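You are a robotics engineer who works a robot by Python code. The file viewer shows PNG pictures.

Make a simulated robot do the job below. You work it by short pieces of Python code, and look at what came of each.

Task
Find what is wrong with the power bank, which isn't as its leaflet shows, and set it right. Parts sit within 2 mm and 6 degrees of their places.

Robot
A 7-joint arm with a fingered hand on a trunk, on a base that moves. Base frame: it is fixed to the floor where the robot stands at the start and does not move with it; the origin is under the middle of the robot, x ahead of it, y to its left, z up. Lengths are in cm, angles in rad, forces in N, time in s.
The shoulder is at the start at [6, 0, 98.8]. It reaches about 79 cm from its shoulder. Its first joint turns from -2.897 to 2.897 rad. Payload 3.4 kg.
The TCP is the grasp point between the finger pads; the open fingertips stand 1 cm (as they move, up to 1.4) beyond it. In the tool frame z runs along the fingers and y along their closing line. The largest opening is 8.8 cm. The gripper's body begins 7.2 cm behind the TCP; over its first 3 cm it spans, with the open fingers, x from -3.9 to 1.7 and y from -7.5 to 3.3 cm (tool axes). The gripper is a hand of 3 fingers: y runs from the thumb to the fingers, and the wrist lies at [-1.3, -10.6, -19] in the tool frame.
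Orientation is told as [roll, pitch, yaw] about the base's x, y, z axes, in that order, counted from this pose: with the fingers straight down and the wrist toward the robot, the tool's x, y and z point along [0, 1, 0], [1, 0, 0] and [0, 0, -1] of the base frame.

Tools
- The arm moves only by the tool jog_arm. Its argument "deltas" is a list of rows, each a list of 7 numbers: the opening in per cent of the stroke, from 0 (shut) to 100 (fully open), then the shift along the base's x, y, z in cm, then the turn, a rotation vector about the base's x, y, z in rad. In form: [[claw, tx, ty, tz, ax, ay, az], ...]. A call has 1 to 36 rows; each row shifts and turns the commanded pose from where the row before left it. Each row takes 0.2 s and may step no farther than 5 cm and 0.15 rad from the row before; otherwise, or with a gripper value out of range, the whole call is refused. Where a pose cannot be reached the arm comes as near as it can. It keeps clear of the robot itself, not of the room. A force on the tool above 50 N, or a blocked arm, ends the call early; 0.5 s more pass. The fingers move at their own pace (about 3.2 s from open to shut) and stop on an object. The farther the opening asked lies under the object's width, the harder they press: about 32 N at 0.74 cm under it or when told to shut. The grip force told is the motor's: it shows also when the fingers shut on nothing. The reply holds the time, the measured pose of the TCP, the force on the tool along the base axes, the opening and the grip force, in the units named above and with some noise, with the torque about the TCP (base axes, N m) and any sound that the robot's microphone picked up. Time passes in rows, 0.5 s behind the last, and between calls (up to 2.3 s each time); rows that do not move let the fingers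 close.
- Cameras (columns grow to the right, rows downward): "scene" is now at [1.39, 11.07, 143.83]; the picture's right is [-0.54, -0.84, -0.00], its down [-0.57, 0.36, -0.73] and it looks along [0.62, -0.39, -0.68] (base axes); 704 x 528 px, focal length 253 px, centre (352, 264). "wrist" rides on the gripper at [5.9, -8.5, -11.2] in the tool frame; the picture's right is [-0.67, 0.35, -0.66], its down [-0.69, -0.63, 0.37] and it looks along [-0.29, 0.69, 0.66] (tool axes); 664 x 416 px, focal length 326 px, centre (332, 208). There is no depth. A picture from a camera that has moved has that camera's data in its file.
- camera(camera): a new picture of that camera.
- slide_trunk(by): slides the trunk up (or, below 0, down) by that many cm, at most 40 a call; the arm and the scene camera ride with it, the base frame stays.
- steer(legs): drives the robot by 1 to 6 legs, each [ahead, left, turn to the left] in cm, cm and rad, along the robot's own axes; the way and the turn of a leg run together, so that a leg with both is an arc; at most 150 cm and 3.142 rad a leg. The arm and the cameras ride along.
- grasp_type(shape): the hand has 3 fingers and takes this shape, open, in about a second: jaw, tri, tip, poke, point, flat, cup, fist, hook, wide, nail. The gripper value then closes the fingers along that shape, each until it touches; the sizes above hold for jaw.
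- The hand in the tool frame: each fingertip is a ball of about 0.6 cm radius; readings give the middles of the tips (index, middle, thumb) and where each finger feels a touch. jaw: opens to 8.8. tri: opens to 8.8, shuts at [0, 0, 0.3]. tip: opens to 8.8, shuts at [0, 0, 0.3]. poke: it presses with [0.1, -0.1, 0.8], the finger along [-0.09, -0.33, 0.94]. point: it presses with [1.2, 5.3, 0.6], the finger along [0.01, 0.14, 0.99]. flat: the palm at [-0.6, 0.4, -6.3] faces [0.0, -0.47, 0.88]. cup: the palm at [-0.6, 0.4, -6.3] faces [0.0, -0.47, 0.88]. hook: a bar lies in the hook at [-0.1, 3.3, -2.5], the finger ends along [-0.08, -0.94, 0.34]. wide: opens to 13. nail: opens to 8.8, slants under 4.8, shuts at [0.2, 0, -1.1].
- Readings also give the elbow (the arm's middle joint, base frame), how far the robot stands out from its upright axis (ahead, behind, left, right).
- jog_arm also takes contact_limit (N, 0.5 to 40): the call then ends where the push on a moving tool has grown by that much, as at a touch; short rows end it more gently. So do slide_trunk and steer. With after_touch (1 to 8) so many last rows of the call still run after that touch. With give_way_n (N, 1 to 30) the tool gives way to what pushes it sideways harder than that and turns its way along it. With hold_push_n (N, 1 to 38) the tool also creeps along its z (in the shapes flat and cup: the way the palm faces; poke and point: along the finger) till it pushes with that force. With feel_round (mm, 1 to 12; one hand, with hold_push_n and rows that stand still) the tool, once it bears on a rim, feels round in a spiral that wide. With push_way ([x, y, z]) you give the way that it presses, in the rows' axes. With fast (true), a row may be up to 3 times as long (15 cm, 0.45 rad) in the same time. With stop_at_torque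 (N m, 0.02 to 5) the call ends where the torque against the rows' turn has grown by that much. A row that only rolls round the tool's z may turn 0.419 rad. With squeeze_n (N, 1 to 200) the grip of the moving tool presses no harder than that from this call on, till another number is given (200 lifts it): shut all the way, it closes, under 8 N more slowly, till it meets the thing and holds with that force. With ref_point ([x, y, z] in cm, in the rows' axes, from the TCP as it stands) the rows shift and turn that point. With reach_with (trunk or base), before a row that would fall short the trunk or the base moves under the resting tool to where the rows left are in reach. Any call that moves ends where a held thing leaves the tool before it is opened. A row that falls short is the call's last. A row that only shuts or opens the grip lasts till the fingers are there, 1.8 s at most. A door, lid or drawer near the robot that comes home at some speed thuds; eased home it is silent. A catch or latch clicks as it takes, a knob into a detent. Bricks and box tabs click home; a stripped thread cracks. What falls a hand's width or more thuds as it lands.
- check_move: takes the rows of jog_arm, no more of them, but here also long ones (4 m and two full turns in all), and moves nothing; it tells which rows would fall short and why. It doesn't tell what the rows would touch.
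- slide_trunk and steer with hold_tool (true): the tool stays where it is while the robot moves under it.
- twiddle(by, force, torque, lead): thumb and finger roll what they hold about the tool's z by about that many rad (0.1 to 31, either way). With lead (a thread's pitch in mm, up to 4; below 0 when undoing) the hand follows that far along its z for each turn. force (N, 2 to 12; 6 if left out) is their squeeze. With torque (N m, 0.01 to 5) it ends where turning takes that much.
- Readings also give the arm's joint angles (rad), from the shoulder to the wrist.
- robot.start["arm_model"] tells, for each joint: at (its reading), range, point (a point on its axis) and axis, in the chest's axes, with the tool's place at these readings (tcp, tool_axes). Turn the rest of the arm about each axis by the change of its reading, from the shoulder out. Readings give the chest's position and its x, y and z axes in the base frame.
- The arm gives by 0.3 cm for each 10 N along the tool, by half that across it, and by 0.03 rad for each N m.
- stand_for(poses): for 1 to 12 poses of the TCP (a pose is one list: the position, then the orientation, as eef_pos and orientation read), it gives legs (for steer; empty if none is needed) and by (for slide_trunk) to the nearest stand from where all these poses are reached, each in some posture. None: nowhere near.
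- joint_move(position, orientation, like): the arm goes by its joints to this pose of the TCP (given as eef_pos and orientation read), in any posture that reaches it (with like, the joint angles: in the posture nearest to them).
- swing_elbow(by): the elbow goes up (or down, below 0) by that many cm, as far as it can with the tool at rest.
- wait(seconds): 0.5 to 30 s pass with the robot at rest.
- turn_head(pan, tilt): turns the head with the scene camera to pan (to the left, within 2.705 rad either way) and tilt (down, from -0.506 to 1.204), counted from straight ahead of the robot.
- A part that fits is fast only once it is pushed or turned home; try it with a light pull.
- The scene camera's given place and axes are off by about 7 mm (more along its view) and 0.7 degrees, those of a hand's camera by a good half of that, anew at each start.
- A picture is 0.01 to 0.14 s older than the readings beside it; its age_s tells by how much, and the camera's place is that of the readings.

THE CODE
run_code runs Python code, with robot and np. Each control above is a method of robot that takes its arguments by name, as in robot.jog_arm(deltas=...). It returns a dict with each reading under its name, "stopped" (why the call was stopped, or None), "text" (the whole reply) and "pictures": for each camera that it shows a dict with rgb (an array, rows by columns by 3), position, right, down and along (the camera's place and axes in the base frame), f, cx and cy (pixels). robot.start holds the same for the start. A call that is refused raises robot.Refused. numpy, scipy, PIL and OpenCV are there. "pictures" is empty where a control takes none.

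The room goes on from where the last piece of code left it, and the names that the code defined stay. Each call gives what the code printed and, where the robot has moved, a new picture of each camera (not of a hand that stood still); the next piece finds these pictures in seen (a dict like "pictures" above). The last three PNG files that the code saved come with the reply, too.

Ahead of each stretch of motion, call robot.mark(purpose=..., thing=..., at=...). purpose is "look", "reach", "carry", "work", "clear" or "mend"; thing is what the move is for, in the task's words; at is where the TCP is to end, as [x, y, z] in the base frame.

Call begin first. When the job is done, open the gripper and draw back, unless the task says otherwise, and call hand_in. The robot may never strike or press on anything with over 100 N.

Request:
begin()

```text
The code runs in /workdir/runs/start0.
clock: 0.0
eef_pos: [25.52, -28.72, 107.53]
orientation: [0.001, -0.001, -0.001]
ft_force: [0.2, -0.3, 0.4]
ft_torque: [0.02, 0.02, 0.0]
opening: 8.75
finger_force: 0.0
shape: jaw
fingertips: [[0.53, 4.87, 0.26], [-0.96, 5.0, 0.3], [-0.02, -4.99, 0.08]]
joint angles: [1.007, -0.124, -0.248, 1.754, 0.599, 1.33, -1.351]
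elbow: [5.43, -0.27, 125.09]
trunk travel left (down, up): [-46.1, 12.9]
robot x, y, heading: [0.14, -0.16, -0.0]
stands out: [31.9, 24.5, 23.9, 34.4]
chest position: [-0.14, 0.12, 98.72]
chest axes: [[1.0, 0.0, 0.0008], [0.0, 1.0, -0.0002], [-0.0008, 0.0002, 1.0]]
head pan, tilt: [-0.565, 0.75]
at 0 s; pictures: scene, wrist
```

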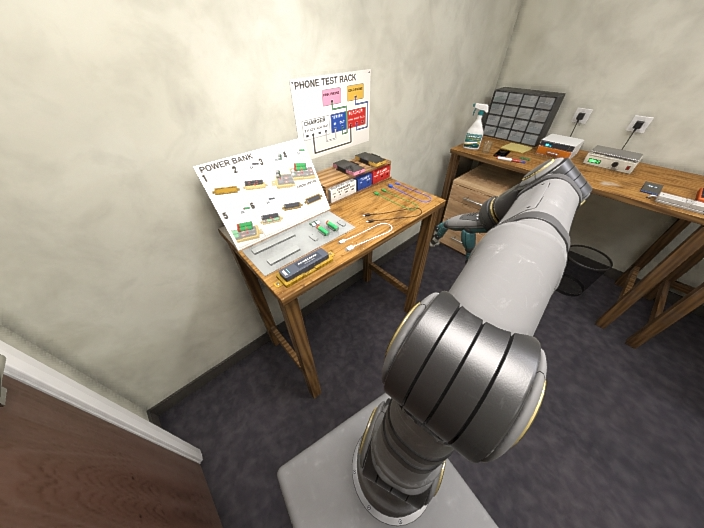

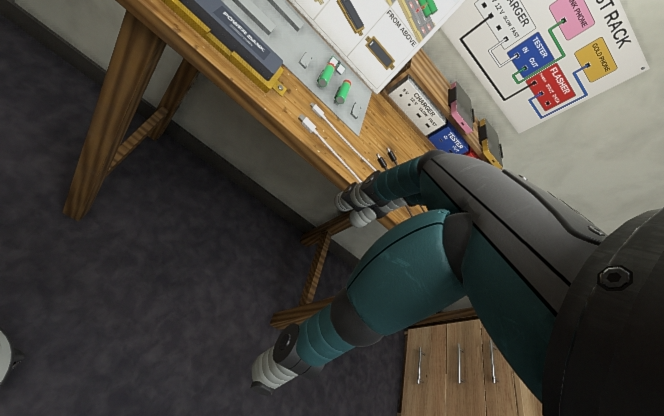

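```python
from PIL import Image
import cv2, json
print(robot.start.keys())
print(robot.start['text'])
print(robot.start['arm_model'])
P=robot.start['pictures']
for k,p in P.items():
    print(k,{a:b for a,b in p.items() if a!='rgb'})
def crop(p,box,s,name):
    im=Image.fromarray(np.asarray(p['rgb']).astype(np.uint8)).crop(box)
    im=im.resize((int(im.width*s),int(im.height*s)),Image.LANCZOS); im.save(name)
crop(P['scene'],(180,120,400,310),5,'a.png')
crop(P['wrist'],(160,0,460,160),4,'b.png')
```

```text
dict_keys(['stopped', 'text', 'clock', 'eef_pos', 'orientation', 'ft_force', 'ft_torque', 'opening', 'finger_force', 'shape', 'fingertips', 'joint angles', 'elbow', 'trunk travel left (down, up)', 'robot x, y, heading', 'stands out', 'chest position', 'chest axes', 'head pan, tilt', 'pictures', 'arm_model'])
clock: 0.0
eef_pos: [25.52, -28.72, 107.53]
orientation: [0.001, -0.001, -0.001]
ft_force: [0.2, -0.3, 0.4]
ft_torque: [0.02, 0.02, 0.0]
opening: 8.75
finger_force: 0.0
shape: jaw
fingertips: [[0.53, 4.87, 0.26], [-0.96, 5.0, 0.3], [-0.02, -4.99, 0.08]]
joint angles: [1.007, -0.124, -0.248, 1.754, 0.599, 1.33, -1.351]
elbow: [5.43, -0.27, 125.09]
trunk travel left (down, up): [-46.1, 12.9]
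robot x, y, heading: [0.14, -0.16, -0.0]
stands out: [31.9, 24.5, 23.9, 34.4]
chest position: [-0.14, 0.12, 98.72]
chest axes: [[1.0, 0.0, 0.0008], [0.0, 1.0, -0.0002], [-0.0008, 0.0002, 1.0]]
head pan, tilt: [-0.565, 0.75]
{'at': [1.00723, -0.12462, -0.24836, 1.75406, 0.5983, 1.33046, -1.35019], 'range': [[-2.86234, 2.86234], [-1.46608, 2.05949], [-2.56563, 2.56563], [0.03491, 2.56563], [-2.86234, 2.86234], [-2.00713, 2.00713], [-3.00197, 3.00197]], 'point': [[6.07, -0.01, -15.32], [6.08, -0.02, 0.03], [5.56, 0.8, 7.78], [5.42, -0.52, 26.28], [8.5, -10.17, 29.07], [15.11, -30.19, 27.75], [19.31, -30.19, 22.15]], 'axis': [[-0.0008, 0.0002, -1.0], [0.8454, 0.5342, -0.0006], [-0.0656, 0.1049, 0.9923], [0.9497, 0.3116, 0.0299], [0.3129, -0.9477, -0.0628], [0.7798, 0.2186, 0.5866], [0.6011, 0.0002, -0.7992]], 'slides': [False, False, False, False, False, False, False], 'tcp': [25.68, -28.92, 8.76], 'tool_axes': [[0.0, 1.0, 0.0003], [1.0, 0.0, -0.0009], [-0.0009, 0.0003, -1.0]]}
scene {'position': array([  1.39,  11.07, 143.83]), 'right': array([-5.356e-01, -8.445e-01, -3.000e-04]), 'down': array([-0.5749,  0.3649, -0.7323]), 'along': array([ 0.6185, -0.3921, -0.681 ]), 'f': 252.8, 'cx': 352.0, 'cy': 264.0, 'age_s': 0.022}
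wrist {'position': array([ 17.04, -22.95, 118.64]), 'right': array([ 0.3489, -0.669 ,  0.6561]), 'down': array([-0.628 , -0.6866, -0.3662]), 'along': array([ 0.6955, -0.2843, -0.6599]), 'f': 326.0, 'cx': 332.0, 'cy': 208.0, 'age_s': 0.03}
at 0 s; pictures: a.png, b.png
```

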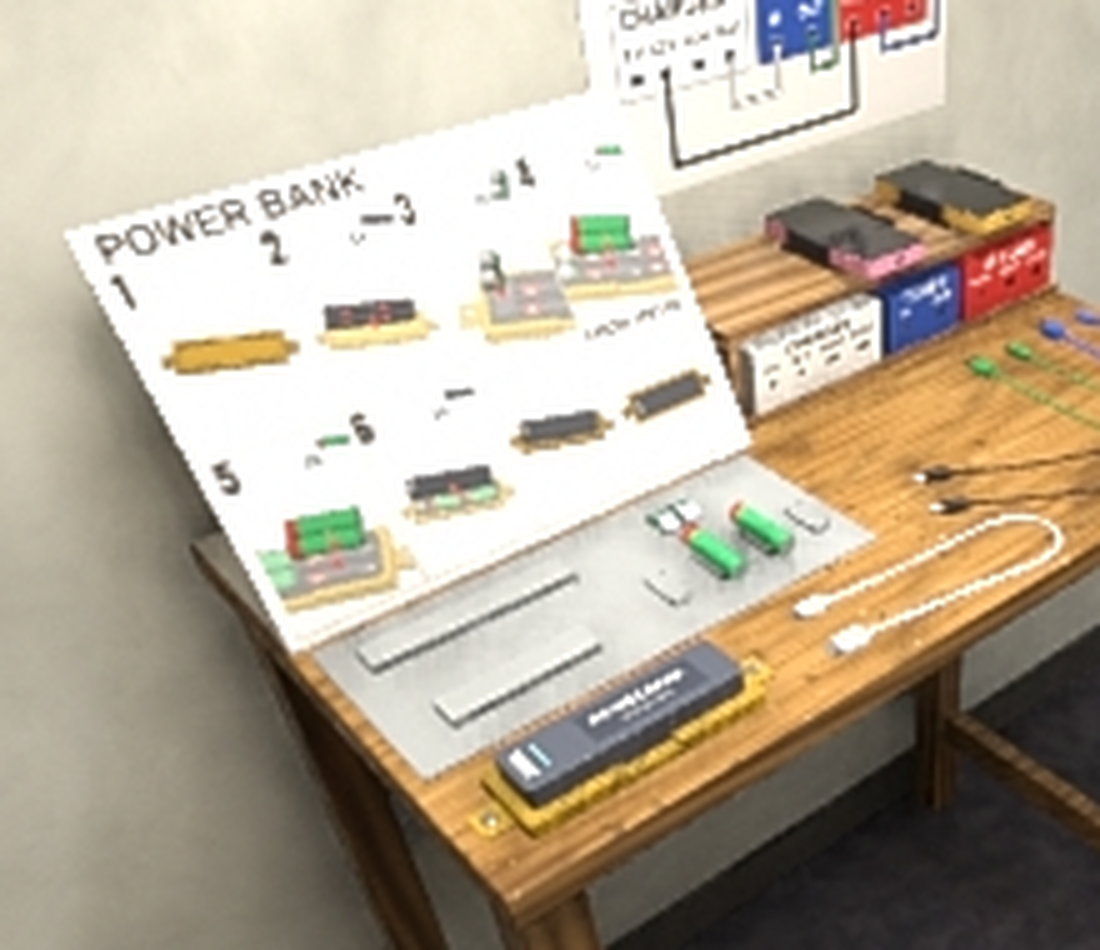

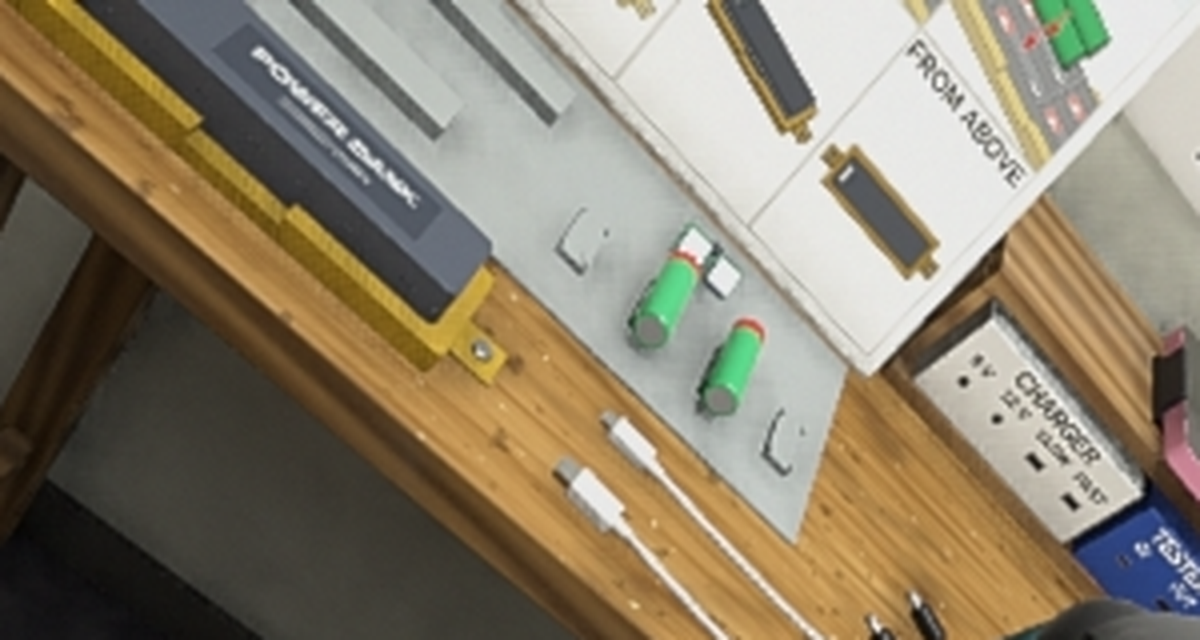

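```python
def ray(p,u,v):
    d=np.array(p['along'])+np.array(p['right'])*(u-p['cx'])/p['f']+np.array(p['down'])*(v-p['cy'])/p['f']
    return np.array(p['position'],float),d/np.linalg.norm(d)
def onz(p,u,v,z):
    o,d=ray(p,u,v); return o+d*(z-o[2])/d[2]
def proj(p,X):
    r=np.array(X,float)-np.array(p['position'])
    a=r@np.array(p['along'])
    return np.stack([p['cx']+p['f']*(r@np.array(p['right']))/a,p['cy']+p['f']*(r@np.array(p['down']))/a],-1)
def tri(obs):
    A=np.zeros((3,3));b=np.zeros(3);R=[]
    for p,u,v in obs:
        o,d=ray(p,u,v);M=np.eye(3)-np.outer(d,d);A+=M;b+=M@o;R.append((M,o))
    X=np.linalg.solve(A,b)
    return X,[float(np.linalg.norm(M@(X-o))) for M,o in R]
np.set_printoptions(precision=2,suppress=True)
S0,W0=P['scene'],P['wrist']
for n,a,b in [('screw',(752,668),(482,350)),('matcorner',(874,538),(796,541)),('leafcorner',(750,443),(868,374)),('plug',(850,640),(596,500))]:
    print(n,tri([(S0,180+a[0]/5,120+a[1]/5),(W0,160+b[0]/4,b[1]/4)]))
for n,a in [('screwL',(489,821)),('tabcornerFL',(520,905)),('tabBL',(192,545)),('leafBL',(293,650)),('matFL',(424,779))]:
    print(n,onz(S0,180+a[0]/5,120+a[1]/5,75))
print(onz(S0,445,201,75), onz(S0,317,396,0),onz(S0,411,312,0))
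```

```text
screw (array([ 63.1 , -18.98,  85.46]), [0.013089890920625305, 0.01308989092062293])
matcorner (array([ 71.55, -34.73,  85.68]), [0.06513062615727257, 0.06513062615724885])
leafcorner (array([ 89.34, -33.19,  85.77]), [0.18386491418263703, 0.18386491418267167])
plug (array([ 61.69, -26.31,  85.73]), [0.028771206890603963, 0.028771206890632315])
screwL [69.32  0.36 75.  ]
tabcornerFL [60.64  1.33 75.  ]
tabBL [117.93  11.51  75.  ]
leafBL [97.12  7.47 75.  ]
matFL [76.12  3.01 75.  ]
[ 79.35 -98.5   75.  ] [54.48 -0.38  0.  ] [ 68.79 -80.11   0.  ]
at 0 s; pictures: none, as the robot has not moved
```

```python
for n,a in [('screwL',(489,821)),('tabcornerFL',(520,905)),('tabBL',(192,545)),('leafBL',(293,650)),('leafBR',(750,443)),('matFL',(424,779)),('rail1L',(450,718)),('rail1R',(592,640)),('rail2L',(372,665)),('rail2R',(570,572)),('cell1',(712,555)),('cell2',(762,530)),('board',(672,515)),('cr1',(668,585)),('cr2',(808,515))]:
    print(n,onz(S0,180+a[0]/5,120+a[1]/5,85.3))
print(onz(S0,445,201,85))
def rect(p,O,ex,ey,w,h,s):
    # O top-left; ex right; ey down
    us,vs=np.meshgrid(np.arange(int(w*s))/s,np.arange(int(h*s))/s)
    X=np.array(O,float)+us[...,None]*np.array(ex,float)+vs[...,None]*np.array(ey,float)
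    uv=proj(p,X).astype(np.float32)
    return cv2.remap(np.asarray(p['rgb']).astype(np.uint8),uv[...,0]-0.5,uv[...,1]-0.5,cv2.INTER_CUBIC)
Image.fromarray(rect(S0,[110,20,85.3],[0,-1,0],[-1,0,0],70,70,14)).save('a.png')
```

```text
screwL [59.16  1.96 85.3 ]
tabcornerFL [51.77  2.79 85.3 ]
tabBL [100.49  11.44  85.3 ]
leafBL [82.8   8.01 85.3 ]
leafBR [ 90.35 -33.75  85.3 ]
matFL [64.94  4.21 85.3 ]
rail1L [69.68  0.84 85.3 ]
rail1R [ 72.27 -10.71  85.3 ]
rail2L [78.07  3.68 85.3 ]
rail2R [ 80.92 -12.64  85.3 ]
cell1 [ 77.01 -23.01  85.3 ]
cell2 [ 77.92 -28.04  85.3 ]
board [ 83.78 -22.84  85.3 ]
cr1 [ 75.31 -18.33  85.3 ]
cr2 [ 77.78 -32.29  85.3 ]
[ 68.02 -82.58  85.  ]
at 0 s; pictures: a.png
```

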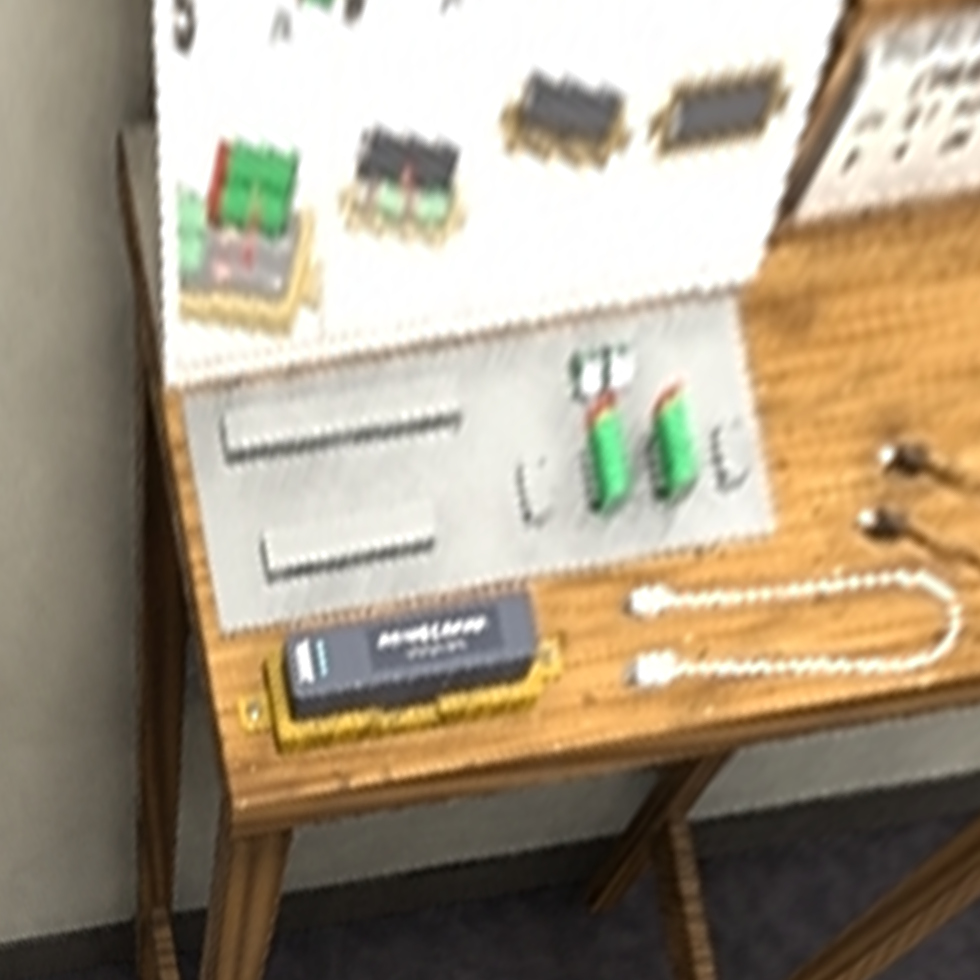

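```python
from scipy.spatial.transform import Rotation as Rot
from scipy.optimize import least_squares
AM=robot.start['arm_model']
R0=np.array([[0,1,0],[1,0,0],[0,0,-1.]]).T
def Rof(o): return Rot.from_euler('xyz',o).as_matrix()@R0
def oof(R): return Rot.from_matrix(R@R0.T).as_euler('xyz')
def fk(q):
    R=np.eye(3);t=np.zeros(3);pts=[]
    for i in range(7):
        p=np.array(AM['point'][i]);a=np.array(AM['axis'][i]);a=a/np.linalg.norm(a)
        pts.append(R@p+t)
        Ri=Rot.from_rotvec(a*(q[i]-AM['at'][i])).as_matrix()
        t=t+R@(p-Ri@p);R=R@Ri
    return R@np.array(AM['tcp'])+t,R@np.array(AM['tool_axes']).T,np.array(pts)
for z in (20,25,30): print(z,onz(S0,279,470,z),onz(S0,388,393,z),onz(S0,290,527,z))
a=0.186
poses=[[61.1,-8.5,88,0,0,a],[71,-5,88,0,0,a],[79.5,-4.5,88,0,0,a]]
print(robot.stand_for(poses=poses))
for yy in (a+1.57,a-1.57):
    print(yy,robot.stand_for(poses=poses+[[76,-23,86.5,0,0,yy],[77.8,-32,86.5,0,0,yy],[83,-23,86,0,0,yy]]))
```

```text
20 [30.92 25.52 20.  ] [ 30.61 -27.22  20.  ] [14.42 27.78 20.  ]
25 [29.73 24.94 25.  ] [ 29.43 -25.68  25.  ] [13.89 27.1  25.  ]
30 [28.54 24.35 30.  ] [ 28.25 -24.13  30.  ] [13.36 26.43 30.  ]
{'stopped': None, 'text': 'legs: [[22.5, 0.0, 0.0]]\nby: 0.0', 'legs': [[22.5, 0.0, 0.0]], 'by': 0.0, 'pictures': {}}
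1.756 {'stopped': None, 'text': 'legs: [[37.5, -30.0, 0.0]]\nby: -10.0', 'legs': [[37.5, -30.0, 0.0]], 'by': -10.0, 'pictures': {}}
-1.3840000000000001 {'stopped': None, 'text': 'legs: [[30.0, -30.0, 0.0]]\nby: 0.0', 'legs': [[30.0, -30.0, 0.0]], 'by': 0.0, 'pictures': {}}
at 0 s; pictures: scene, wrist
```

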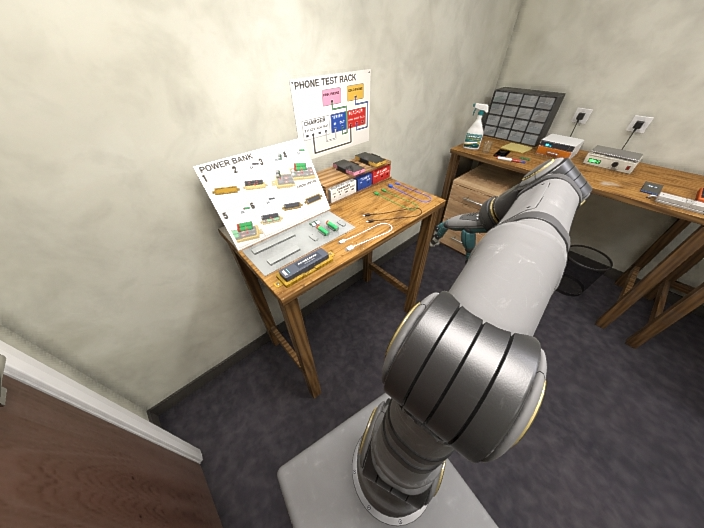

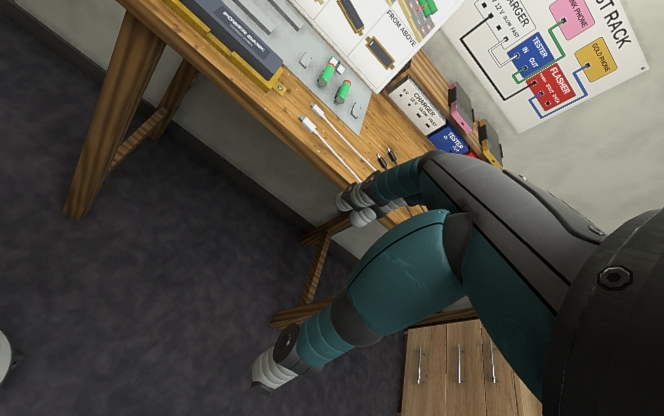

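```python
A=0.186
O=np.array([61.15,-8.5,0]);EX=np.array([np.cos(A),np.sin(A),0]);EY=np.array([-np.sin(A),np.cos(A),0]);EZ=np.array([0,0,1.])
def T2B(x,y,z): return O+EX*x+EY*y+EZ*z
def B2T(X): 
    r=np.array(X)-O; return np.array([r@EX,r@EY,r@EZ])
lo,hi=np.array(AM['range']).T
def ik(pos,R,base,q0,cz=98.72):
    Rb=Rot.from_euler('z',base[2]).as_matrix()
    pc=Rb.T@(np.array(pos)-np.array([base[0],base[1],cz]));Rc=Rb.T@R
    def f(q):
        p,Rr,_=fk(q)
        return np.r_[(p-pc),30*Rot.from_matrix(Rr@Rc.T).as_rotvec(),0.1*(q-q0)]
    s=least_squares(f,np.clip(q0,lo+1e-3,hi-1e-3),bounds=(lo,hi))
    return s.x,np.linalg.norm(s.fun[:6])
q0=np.array(AM['at'])
for bx,by in [(-40,-20),(-38,-24),(-36,-24),(-38,-14)]:
    b=T2B(bx,by,0);base=(b[0],b[1],A);print('base',bx,by,b)
    for n,t,yw in [('pb',(0,0,88),0),('pbL',(0,6,87),0),('pb+90',(0,0,90),1.57),('pb-90',(0,0,90),-1.57),('rail1',(10.3,1.5,88),0),('rail2',(18.8,1,88),0),('c-',(12.5,-12,87),-1.57),('c-',(12.5,-26,87),-1.57),('c+',(12.5,-12,87),1.57),('c+',(12.5,-26,87),1.57),('brd',(19.5,-18,86),0)]:
        q,e=ik(T2B(*t),Rof([0,0,A+yw]),base,q0)
        print('  ',n,q,round(e,2),round(min((q-lo).min(),(hi-q).min()),2))
```

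```text
base -40 -20 [ 25.54 -35.55   0.  ]
   pb [ 1.08 -1.    1.44  2.25  1.19  0.68 -0.25] 0.0 0.31
   pbL [ 1.1  -1.18  1.5   2.09  1.23  0.79 -0.06] 0.0 0.29
   pb+90 [ 0.19  0.23  0.49  1.96  0.67  0.9  -1.69] 0.0 0.61
   pb-90 [ 1.54 -1.47  1.36  1.54  0.81  1.76  1.48] 0.0 0.0
   rail1 [-1.41  0.58 -1.06  1.85  0.4   0.43  0.25] 0.0 0.72
   rail2 [-0.93  0.71 -0.7   1.46  0.29  0.52  0.28] 0.0 1.11
   c- [ 2.02 -1.47  1.47  1.32  0.87  1.54  1.32] 0.0 0.0
   c- [-0.91  1.02 -1.27  1.54  0.34  1.1   1.33] 0.0 0.91
   c+ [ 0.24  0.67  0.27  1.39  0.52  1.17 -1.82] 0.0 0.84
   c+ [ 0.45  0.78  0.18  1.21  0.49  1.4  -2.02] 0.0 0.61
   brd [-0.32  0.53 -0.38  1.69  0.48  0.34 -0.35] 0.0 0.88
base -38 -24 [ 28.24 -39.11   0.  ]
   pb [ 1.   -1.12  1.44  2.2   1.18  0.76 -0.08] 0.0 0.35
   pbL [ 1.05 -1.27  1.49  2.01  1.21  0.87  0.1 ] 0.0 0.19
   pb+90 [ 0.11  0.22  0.54  1.98  0.68  0.82 -1.6 ] 0.0 0.58
   pb-90 [ 1.5  -1.47  1.37  1.45  0.83  1.84  1.58] 0.0 0.0
   rail1 [-1.55  0.66 -1.13  1.82  0.44  0.48  0.35] 0.0 0.75
   rail2 [-1.06  0.73 -0.76  1.45  0.27  0.55  0.39] 0.0 1.11
   c- [ 1.93 -1.47  1.47  1.33  0.85  1.6   1.39] 0.0 0.0
   c- [ 2.05 -1.47  1.44  1.61  0.9   1.36  1.06] 0.0 0.0
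   c+ [ 0.2   0.6   0.31  1.52  0.54  1.07 -1.78] 0.0 0.93
   c+ [ 0.43  0.65  0.23  1.42  0.51  1.29 -2.  ] 0.0 0.72
   brd [-0.53  0.49 -0.5   1.77  0.44  0.31 -0.22] 0.0 0.79
base -36 -24 [ 30.21 -38.74   0.  ]
   pb [-0.16  0.03  0.72  2.26 -0.95  0.63  1.59] 0.0 0.31
   pbL [ 0.97 -1.28  1.47  2.07  1.19  0.88  0.13] 0.0 0.19
   pb+90 [ 0.13  0.15  0.57  2.06  0.73  0.81 -1.63] 0.0 0.5
   pb-90 [ 1.42 -1.47  1.36  1.53  0.81  1.84  1.58] 0.0 0.0
   rail1 [ 1.37 -1.2   1.53  1.89  1.29  0.85 -0.14] 0.0 0.26
   rail2 [-1.15  0.69 -0.82  1.55  0.28  0.52  0.4 ] 0.0 1.01
   c- [ 1.84 -1.47  1.46  1.44  0.84  1.58  1.37] 0.0 0.0
   c- [ 1.98 -1.47  1.44  1.72  0.9   1.34  1.03] 0.0 0.0
   c+ [ 0.24  0.53  0.34  1.63  0.56  1.04 -1.81] 0.0 0.94
   c+ [ 0.47  0.58  0.25  1.53  0.51  1.26 -2.03] 0.0 0.75
   brd [-0.57  0.42 -0.52  1.87  0.42  0.27 -0.21] 0.0 0.69
base -38 -14 [ 26.39 -29.29   0.  ]
   pb [ 0.94 -0.79  1.28  2.45  1.1   0.52 -0.39] 0.0 0.11
   pbL [ 0.99 -1.    1.43  2.33  1.19  0.64 -0.22] 0.0 0.24
   pb+90 [ 0.32  0.11  0.44  2.09  0.72  1.   -1.87] 0.0 0.48
   pb-90 [ 1.45 -1.47  1.33  1.82  0.77  1.64  1.33] 0.0 0.0
   rail1 [-0.47  0.19 -0.05  2.05 -0.7   0.38  1.01] 0.01 0.51
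   rail2 [-0.88  0.54 -0.69  1.69  0.3   0.41  0.13] 0.0 0.88
   c- [ 1.99 -1.47  1.45  1.56  0.88  1.42  1.15] 0.0 0.0
   c- [-0.87  1.05 -1.37  1.66  0.46  1.    1.13] 0.0 0.91
   c+ [ 0.38  0.62  0.26  1.47  0.52  1.22 -1.95] 0.0 0.79
   c+ [ 0.55  0.8   0.15  1.17  0.47  1.49 -2.11] 0.0 0.52
   brd [-0.06  0.45 -0.22  1.77  0.53  0.32 -0.57] 0.0 0.79
at 0 s; pictures: none, as the robot has not moved
```

```python
robot.mark(purpose="reach",thing="power bank",at=[56.9,-58.8,107.5])
r=robot.steer(legs=[[23.0,-37.5,0.186]]);print(r['text'])
r=robot.turn_head(pan=0.1,tilt=0.8);print(r['text'])
```

```text
clock: 2.8
eef_pos: [57.36, -59.52, 107.66]
orientation: [0.0, -0.001, 0.184]
ft_force: [0.1, 0.6, 0.0]
ft_torque: [0.01, -0.04, -0.02]
opening: 8.75
finger_force: 0.0
shape: jaw
fingertips: [[0.53, 4.87, 0.26], [-0.96, 5.0, 0.3], [-0.02, -4.99, 0.08]]
joint angles: [1.007, -0.124, -0.25, 1.754, 0.599, 1.33, -1.351]
elbow: [32.2, -35.07, 125.07]
trunk travel left (down, up): [-46.1, 12.9]
robot x, y, heading: [27.15, -35.72, 0.179]
stands out: [31.9, 28.0, 27.0, 34.4]
chest position: [26.93, -35.73, 98.67]
chest axes: [[0.9833, 0.1818, 0.001], [-0.1818, 0.9833, -0.0005], [-0.0011, 0.0003, 1.0]]
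head pan, tilt: [-0.565, 0.75]
clock: 4.2
eef_pos: [57.37, -59.54, 107.64]
orientation: [0.0, -0.001, 0.184]
ft_force: [-0.4, 0.3, 0.0]
ft_torque: [-0.01, -0.03, 0.01]
opening: 8.75
finger_force: 0.0
shape: jaw
fingertips: [[0.53, 4.87, 0.26], [-0.96, 5.0, 0.3], [-0.02, -4.99, 0.08]]
joint angles: [1.007, -0.124, -0.25, 1.754, 0.599, 1.33, -1.351]
elbow: [32.2, -35.07, 125.07]
trunk travel left (down, up): [-46.1, 12.9]
robot x, y, heading: [27.13, -35.7, 0.179]
stands out: [31.9, 27.9, 27.0, 34.4]
chest position: [26.94, -35.74, 98.67]
chest axes: [[0.9834, 0.1817, 0.0008], [-0.1817, 0.9834, -0.0002], [-0.0008, 0.0, 1.0]]
head pan, tilt: [0.099, 0.801]
at 4 s; pictures: scene, wrist
```

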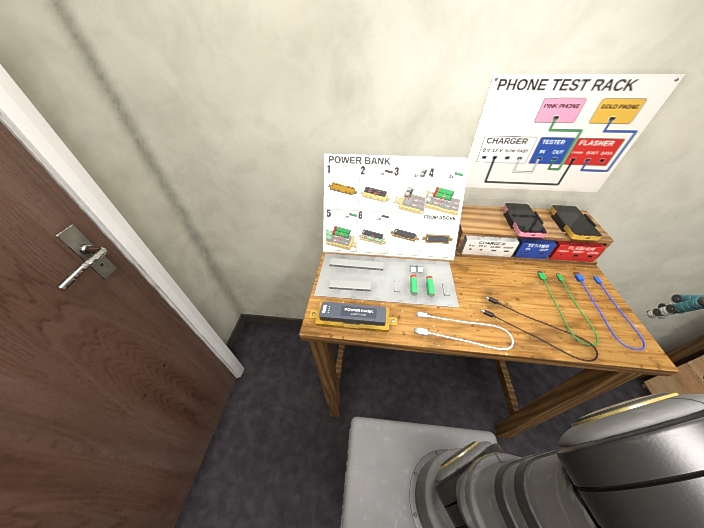

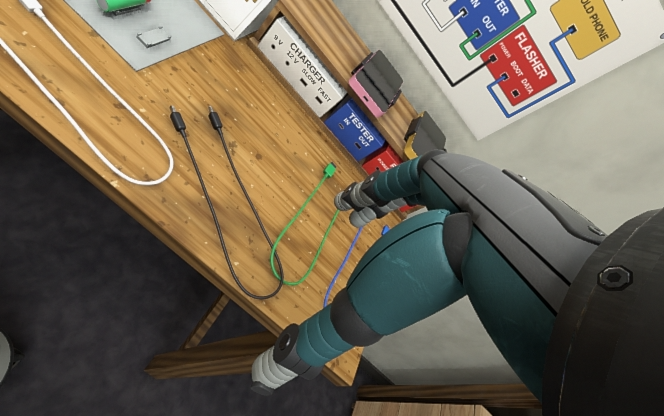

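```python
def shot(cam,n=6):
    ps=[robot.camera(camera=cam)['pictures'][cam] for _ in range(n)]
    p=dict(ps[-1]);p['rgb']=np.clip(np.mean([np.asarray(q['rgb'],float) for q in ps],0)+0.5,0,255).astype(np.uint8)
    for k in ('position','right','down','along'): p[k]=np.mean([q[k] for q in ps],0)
    return p
S1=shot('scene');W1=shot('wrist')
print({a:b for a,b in S1.items() if a!='rgb'})
crop(S1,(318,148,472,264),8,'a.png')
crop(S1,(305,250,465,340),8,'b.png')
```

```text
{'position': array([ 26.37, -18.89, 143.39]), 'right': array([ 0.28, -0.96,  0.  ]), 'down': array([-0.69, -0.2 , -0.7 ]), 'along': array([ 0.67,  0.19, -0.72]), 'f': 252.8, 'cx': 352.0, 'cy': 264.0, 'age_s': 0.015}
at 4 s; pictures: a.png, b.png
```

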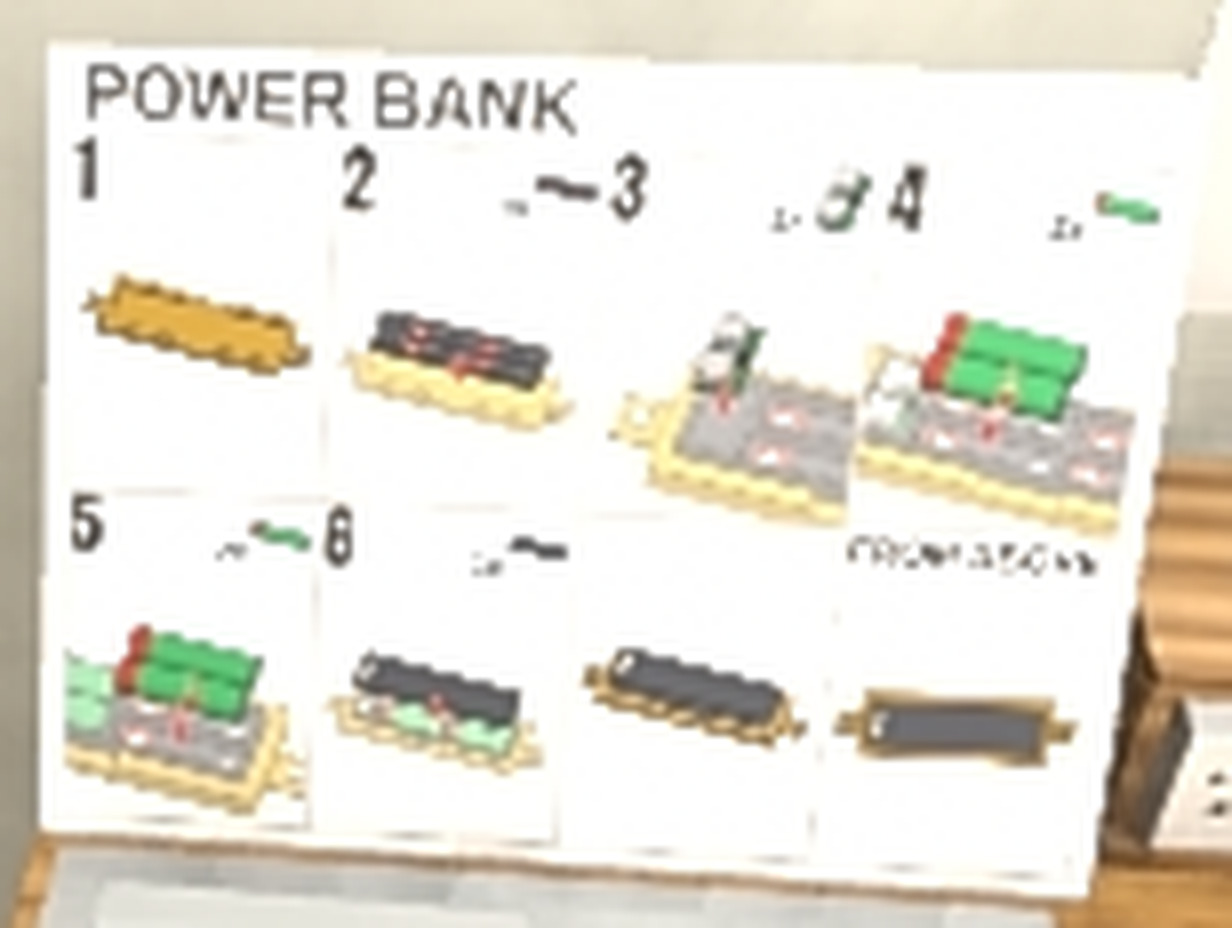

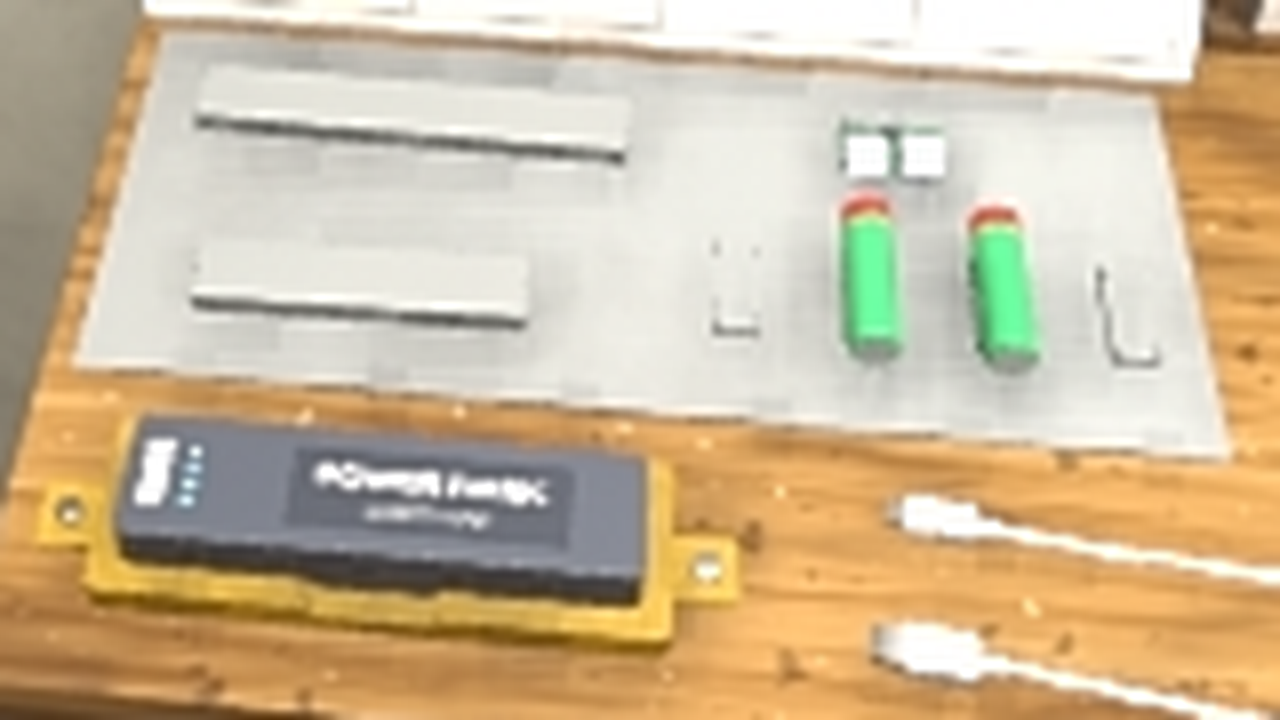

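```python
s0=lambda a:(S0,180+a[0]/5,120+a[1]/5)
w0=lambda a:(W0,160+a[0]/4,a[1]/4)
s1=lambda a:(S1,305+a[0]/8,250+a[1]/8)
for n,obs in [('screwR',[s0((752,668)),w0((482,350)),s1((707,569))]),('screwL',[s0((489,821)),s1((70,512))]),
 ('matFR',[s0((874,538)),w0((796,541)),s1((1231,460))]),('matFL',[s0((424,779)),s1((74,363))]),
 ('lidBR',[s0((712,641)),w0((492,243)),s1((648,455))]),('lidFR',[s0((745,672)),w0((452,295)),s1((641,578))]),
 ('lidBL',[s0((497,752)),s1((138,414))]),('lidFL',[s0((532,795)),s1((117,530))]),
 ('r1FR',[s0((601,642)),w0((446,126)),s1((527,317))]),('r1FL',[s0((452,720)),s1((192,295))]),
 ('r2FR',[s0((578,572)),w0((559,114)),s1((626,153))]),('r2FL',[s0((372,665)),s1((195,114))]),
 ('leafTL',[s0((65,232)),(S1,318+49/8,148+42/8)]),('leafBL',[s0((293,650)),(S1,318+40/8,148+830/8)])]:
    X,e=tri(obs);print(n,X,B2T(X),np.array(e))
def top(p,z,x0,y0,w,h,s,name=None,grid=1):
    im=rect(p,T2B(x0,y0,z),-EY,-EX,w,h,s).copy()
    if grid:
        for y in np.arange(np.ceil(y0-w),y0+1e-6,grid):
            u=int(round((y0-y)*s));cv2.line(im,(u,0),(u,8),(255,0,0),1);cv2.line(im,(u,im.shape[0]-8),(u,im.shape[0]),(255,0,0),1);cv2.putText(im,'%g'%y,(u-8,20),0,0.4,(255,0,0),1)
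        for x in np.arange(np.ceil(x0-h),x0+1e-6,grid):
            v=int(round((x0-x)*s));cv2.line(im,(0,v),(8,v),(255,0,0),1);cv2.putText(im,'%g'%x,(10,v+4),0,0.4,(255,0,0),1)
    if name: Image.fromarray(im).save(name)
    return im
top(S1,85.3,26,14,46,36,26,'a.png',2);
```

```text
screwR [ 63.54 -19.19  85.14] [  0.37 -10.94  85.14] [0.08 0.24 0.27]
screwL [60.28  1.81 84.22] [ 1.06 10.3  84.22] [0.05 0.05]
matFR [ 73.02 -35.59  84.75] [  6.65 -28.82  84.75] [0.16 0.56 0.55]
matFL [66.26  4.1  84.15] [ 7.35 11.44 84.15] [0.06 0.06]
lidBR [ 65.09 -16.71  87.89] [ 2.36 -8.8  87.89] [0.4  0.31 0.4 ]
lidFR [ 60.94 -17.29  87.64] [-1.83 -8.6  87.64] [0.19 0.24 0.25]
lidBL [62.48 -0.16 87.6 ] [ 2.84  7.95 87.6 ] [0.13 0.13]
lidFL [58.6  -0.82 86.68] [-1.09  8.02 86.68] [0.11 0.11]
r1FR [ 71.74 -11.19  85.58] [ 9.91 -4.6  85.58] [0.25 0.24 0.25]
r1FL [69.81  0.77 85.02] [10.23  7.51 85.02] [0.05 0.05]
r2FR [ 80.62 -13.08  85.56] [18.29 -8.11 85.56] [0.24 0.24 0.28]
r2FL [78.41  3.71 85.17] [19.22  8.8  85.17] [0.12 0.12]
leafTL [ 98.96  11.   111.2 ] [ 40.76  12.17 111.2 ] [0.35 0.35]
leafBL [83.89  8.01 84.63] [25.4  12.02 84.63] [0.1 0.1]
at 4 s; pictures: a.png
```

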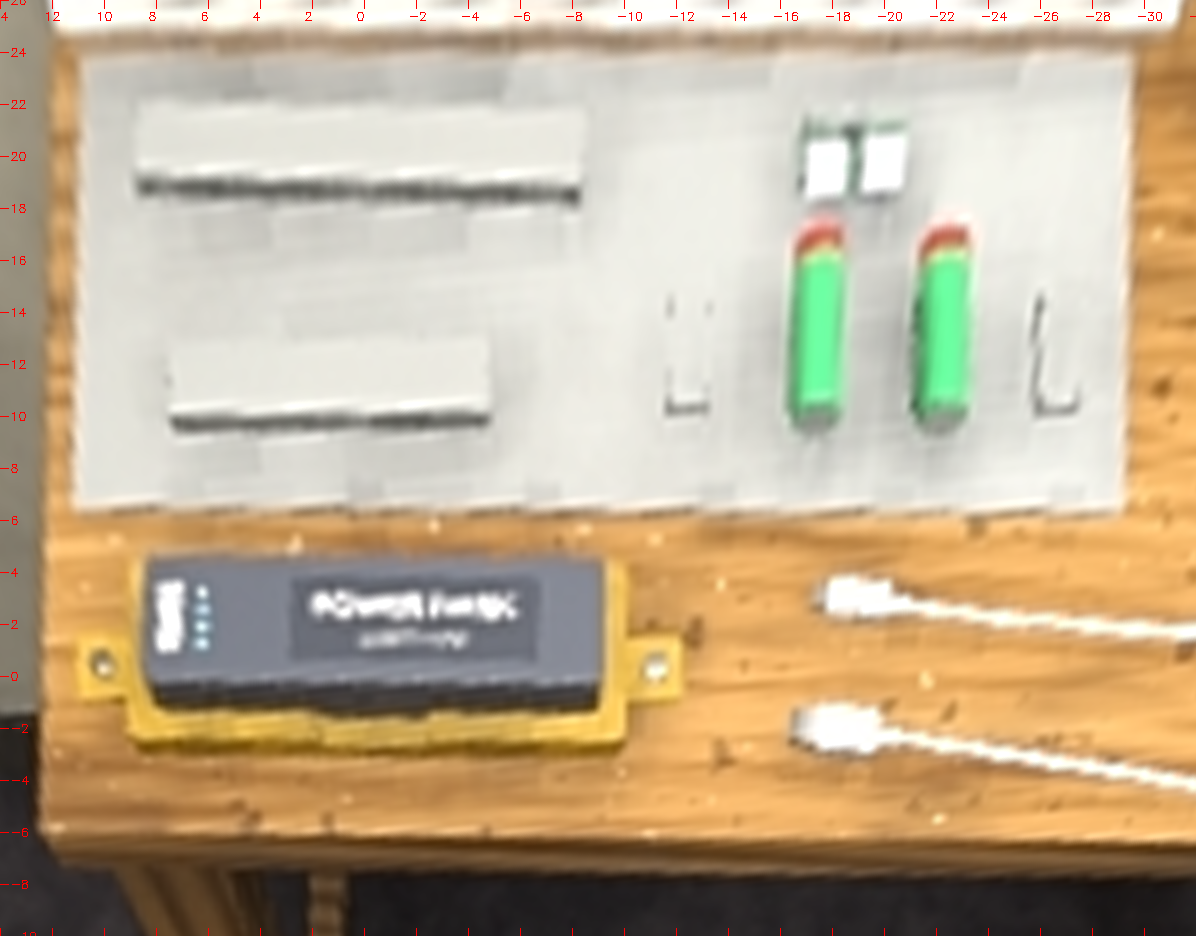

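```python
from scipy.spatial.transform import Slerp
last=r
cmd={'p':np.array(r['eef_pos'],float),'R':Rof(r['orientation']),'g':100.}
def Rt(yaw=0,pitch=0,roll=0): return Rot.from_euler('z',A).as_matrix()@Rot.from_euler('z',yaw).as_matrix()@Rot.from_euler('xy',[roll,pitch]).as_matrix()@R0
def mkrows(wps,step=4.0,astep=0.13,ease=True,smooth=0,tail=0):
    # wps: list of (pos_base,R,grip)
    ps=[cmd['p']]+[np.array(w[0],float) for w in wps];Rs=[cmd['R']]+[w[1] for w in wps];gs=[cmd['g']]+[w[2] for w in wps]
    L=[0]
    for i in range(len(wps)):
        L.append(L[-1]+max(np.linalg.norm(ps[i+1]-ps[i])/step,np.linalg.norm(Rot.from_matrix(Rs[i+1]@Rs[i].T).as_rotvec())/astep,1e-3))
    L=np.array(L)
    n=max(1,int(np.ceil(L[-1])))
    w=np.ones(n)
    if ease and L[-1]>1.5:
        w=np.r_[0.4,0.8,np.ones(max(0,int(np.ceil(L[-1]-2.4)))),0.8,0.4]
    s=np.minimum(np.cumsum(w)/w.sum()*L[-1],L[-1])
    sl=Slerp(L,Rot.from_matrix(Rs))
    pp=np.stack([np.interp(s,L,np.array(ps)[:,k]) for k in range(3)],1)
    pp=np.vstack([ps[0],pp])
    for _ in range(smooth): pp[1:-1]=0.25*pp[:-2]+0.5*pp[1:-1]+0.25*pp[2:]
    rows=[];R=Rs[0]
    for i,si in enumerate(s):
        Rn=sl(si).as_matrix()
        rows.append([float(np.interp(si,L,gs))]+list(map(float,pp[i+1]-pp[i]))+list(map(float,Rot.from_matrix(Rn@R.T).as_rotvec())));R=Rn
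    rows+=[[float(gs[-1]),0,0,0,0,0,0]]*tail
    return rows
def show(r):
    o=np.array(r['orientation'])-[0,0,A]
    print('t',r['clock'],'T',B2T(r['eef_pos']),'o',np.round(o,3).tolist(),'F',r['ft_force'],'M',r['ft_torque'],'open',r['opening'],'ff',r['finger_force'],'stopped',r['stopped'])
    print('  tips',r.get('fingertips'),'q',r['joint angles'],'elbow',r['elbow'])
    known={'stopped','text','clock','eef_pos','orientation','ft_force','ft_torque','opening','finger_force','shape','fingertips','joint angles','elbow','trunk travel left (down, up)','robot x, y, heading','stands out','chest position','chest axes','head pan, tilt','pictures'}
    for k in r:
        if k not in known: print('  ',k,':',r[k])
def go(wps,step=4.0,astep=0.13,ease=True,smooth=0,tail=0,**kw):
    global last
    rows=mkrows(wps,step,astep,ease,smooth,tail)
    r=robot.jog_arm(deltas=rows,**kw);last=r
    if r['stopped']: cmd.update(p=np.array(r['eef_pos'],float),R=Rof(r['orientation']),g=wps[-1][2])
    else: cmd.update(p=np.array(wps[-1][0],float),R=wps[-1][1],g=wps[-1][2])
    show(r);return r
def chk(wps,**k): print(robot.check_move(deltas=mkrows(wps,**k))['text'])
chk([(T2B(-2,-10,100),Rt(),90),(T2B(0.4,-0.4,95),Rt(),80),(T2B(0.4,-0.4,87),Rt(),80)])
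robot.mark(purpose="reach",thing="power bank lid",at=list(T2B(0.4,-0.4,87.3)))
go([(T2B(-2,-10,100),Rt(),90)])
W2=shot('wrist');S2=shot('scene')
crop(W2,(0,0,664,416),2,'a.png')
```

```text
would fall short: row 15, 16, 17 (row 15: the arm would meet the robot's body; short by 2.7 cm and 0.0 rad; another posture of the arm reaches the last pose; with reach_with the robot looks for a place from which the rows are in reach)
fingertips at the last pose, as now bent (base frame): [[66.4, -7.4, 86.7], [66.8, -8.8, 86.6], [56.8, -9.7, 86.8]]
t 7.5 T [ -7.94 -31.48 104.03] o [0.0, -0.001, -0.002] F [0.2, 0.4, -0.2] M [-0.02, -0.01, 0.02] open 8.07 ff 0.1 stopped None
  tips [[0.49, 4.71, 0.33], [-0.83, 4.76, 0.35], [0.03, -4.82, 0.26]] q [0.571, -0.632, -0.089, 2.271, 0.387, 1.002, -0.784] elbow [21.18, -30.13, 121.73]
   out of reach, approached as far as the arm can : row 7 (row 7: the arm would meet the robot's body; short by 3.7 cm and 0.0 rad)
   joints allow a turn about the tool's z of : [0.0, -2.094]
at 7 s; pictures: scene, wrist, a.png
```

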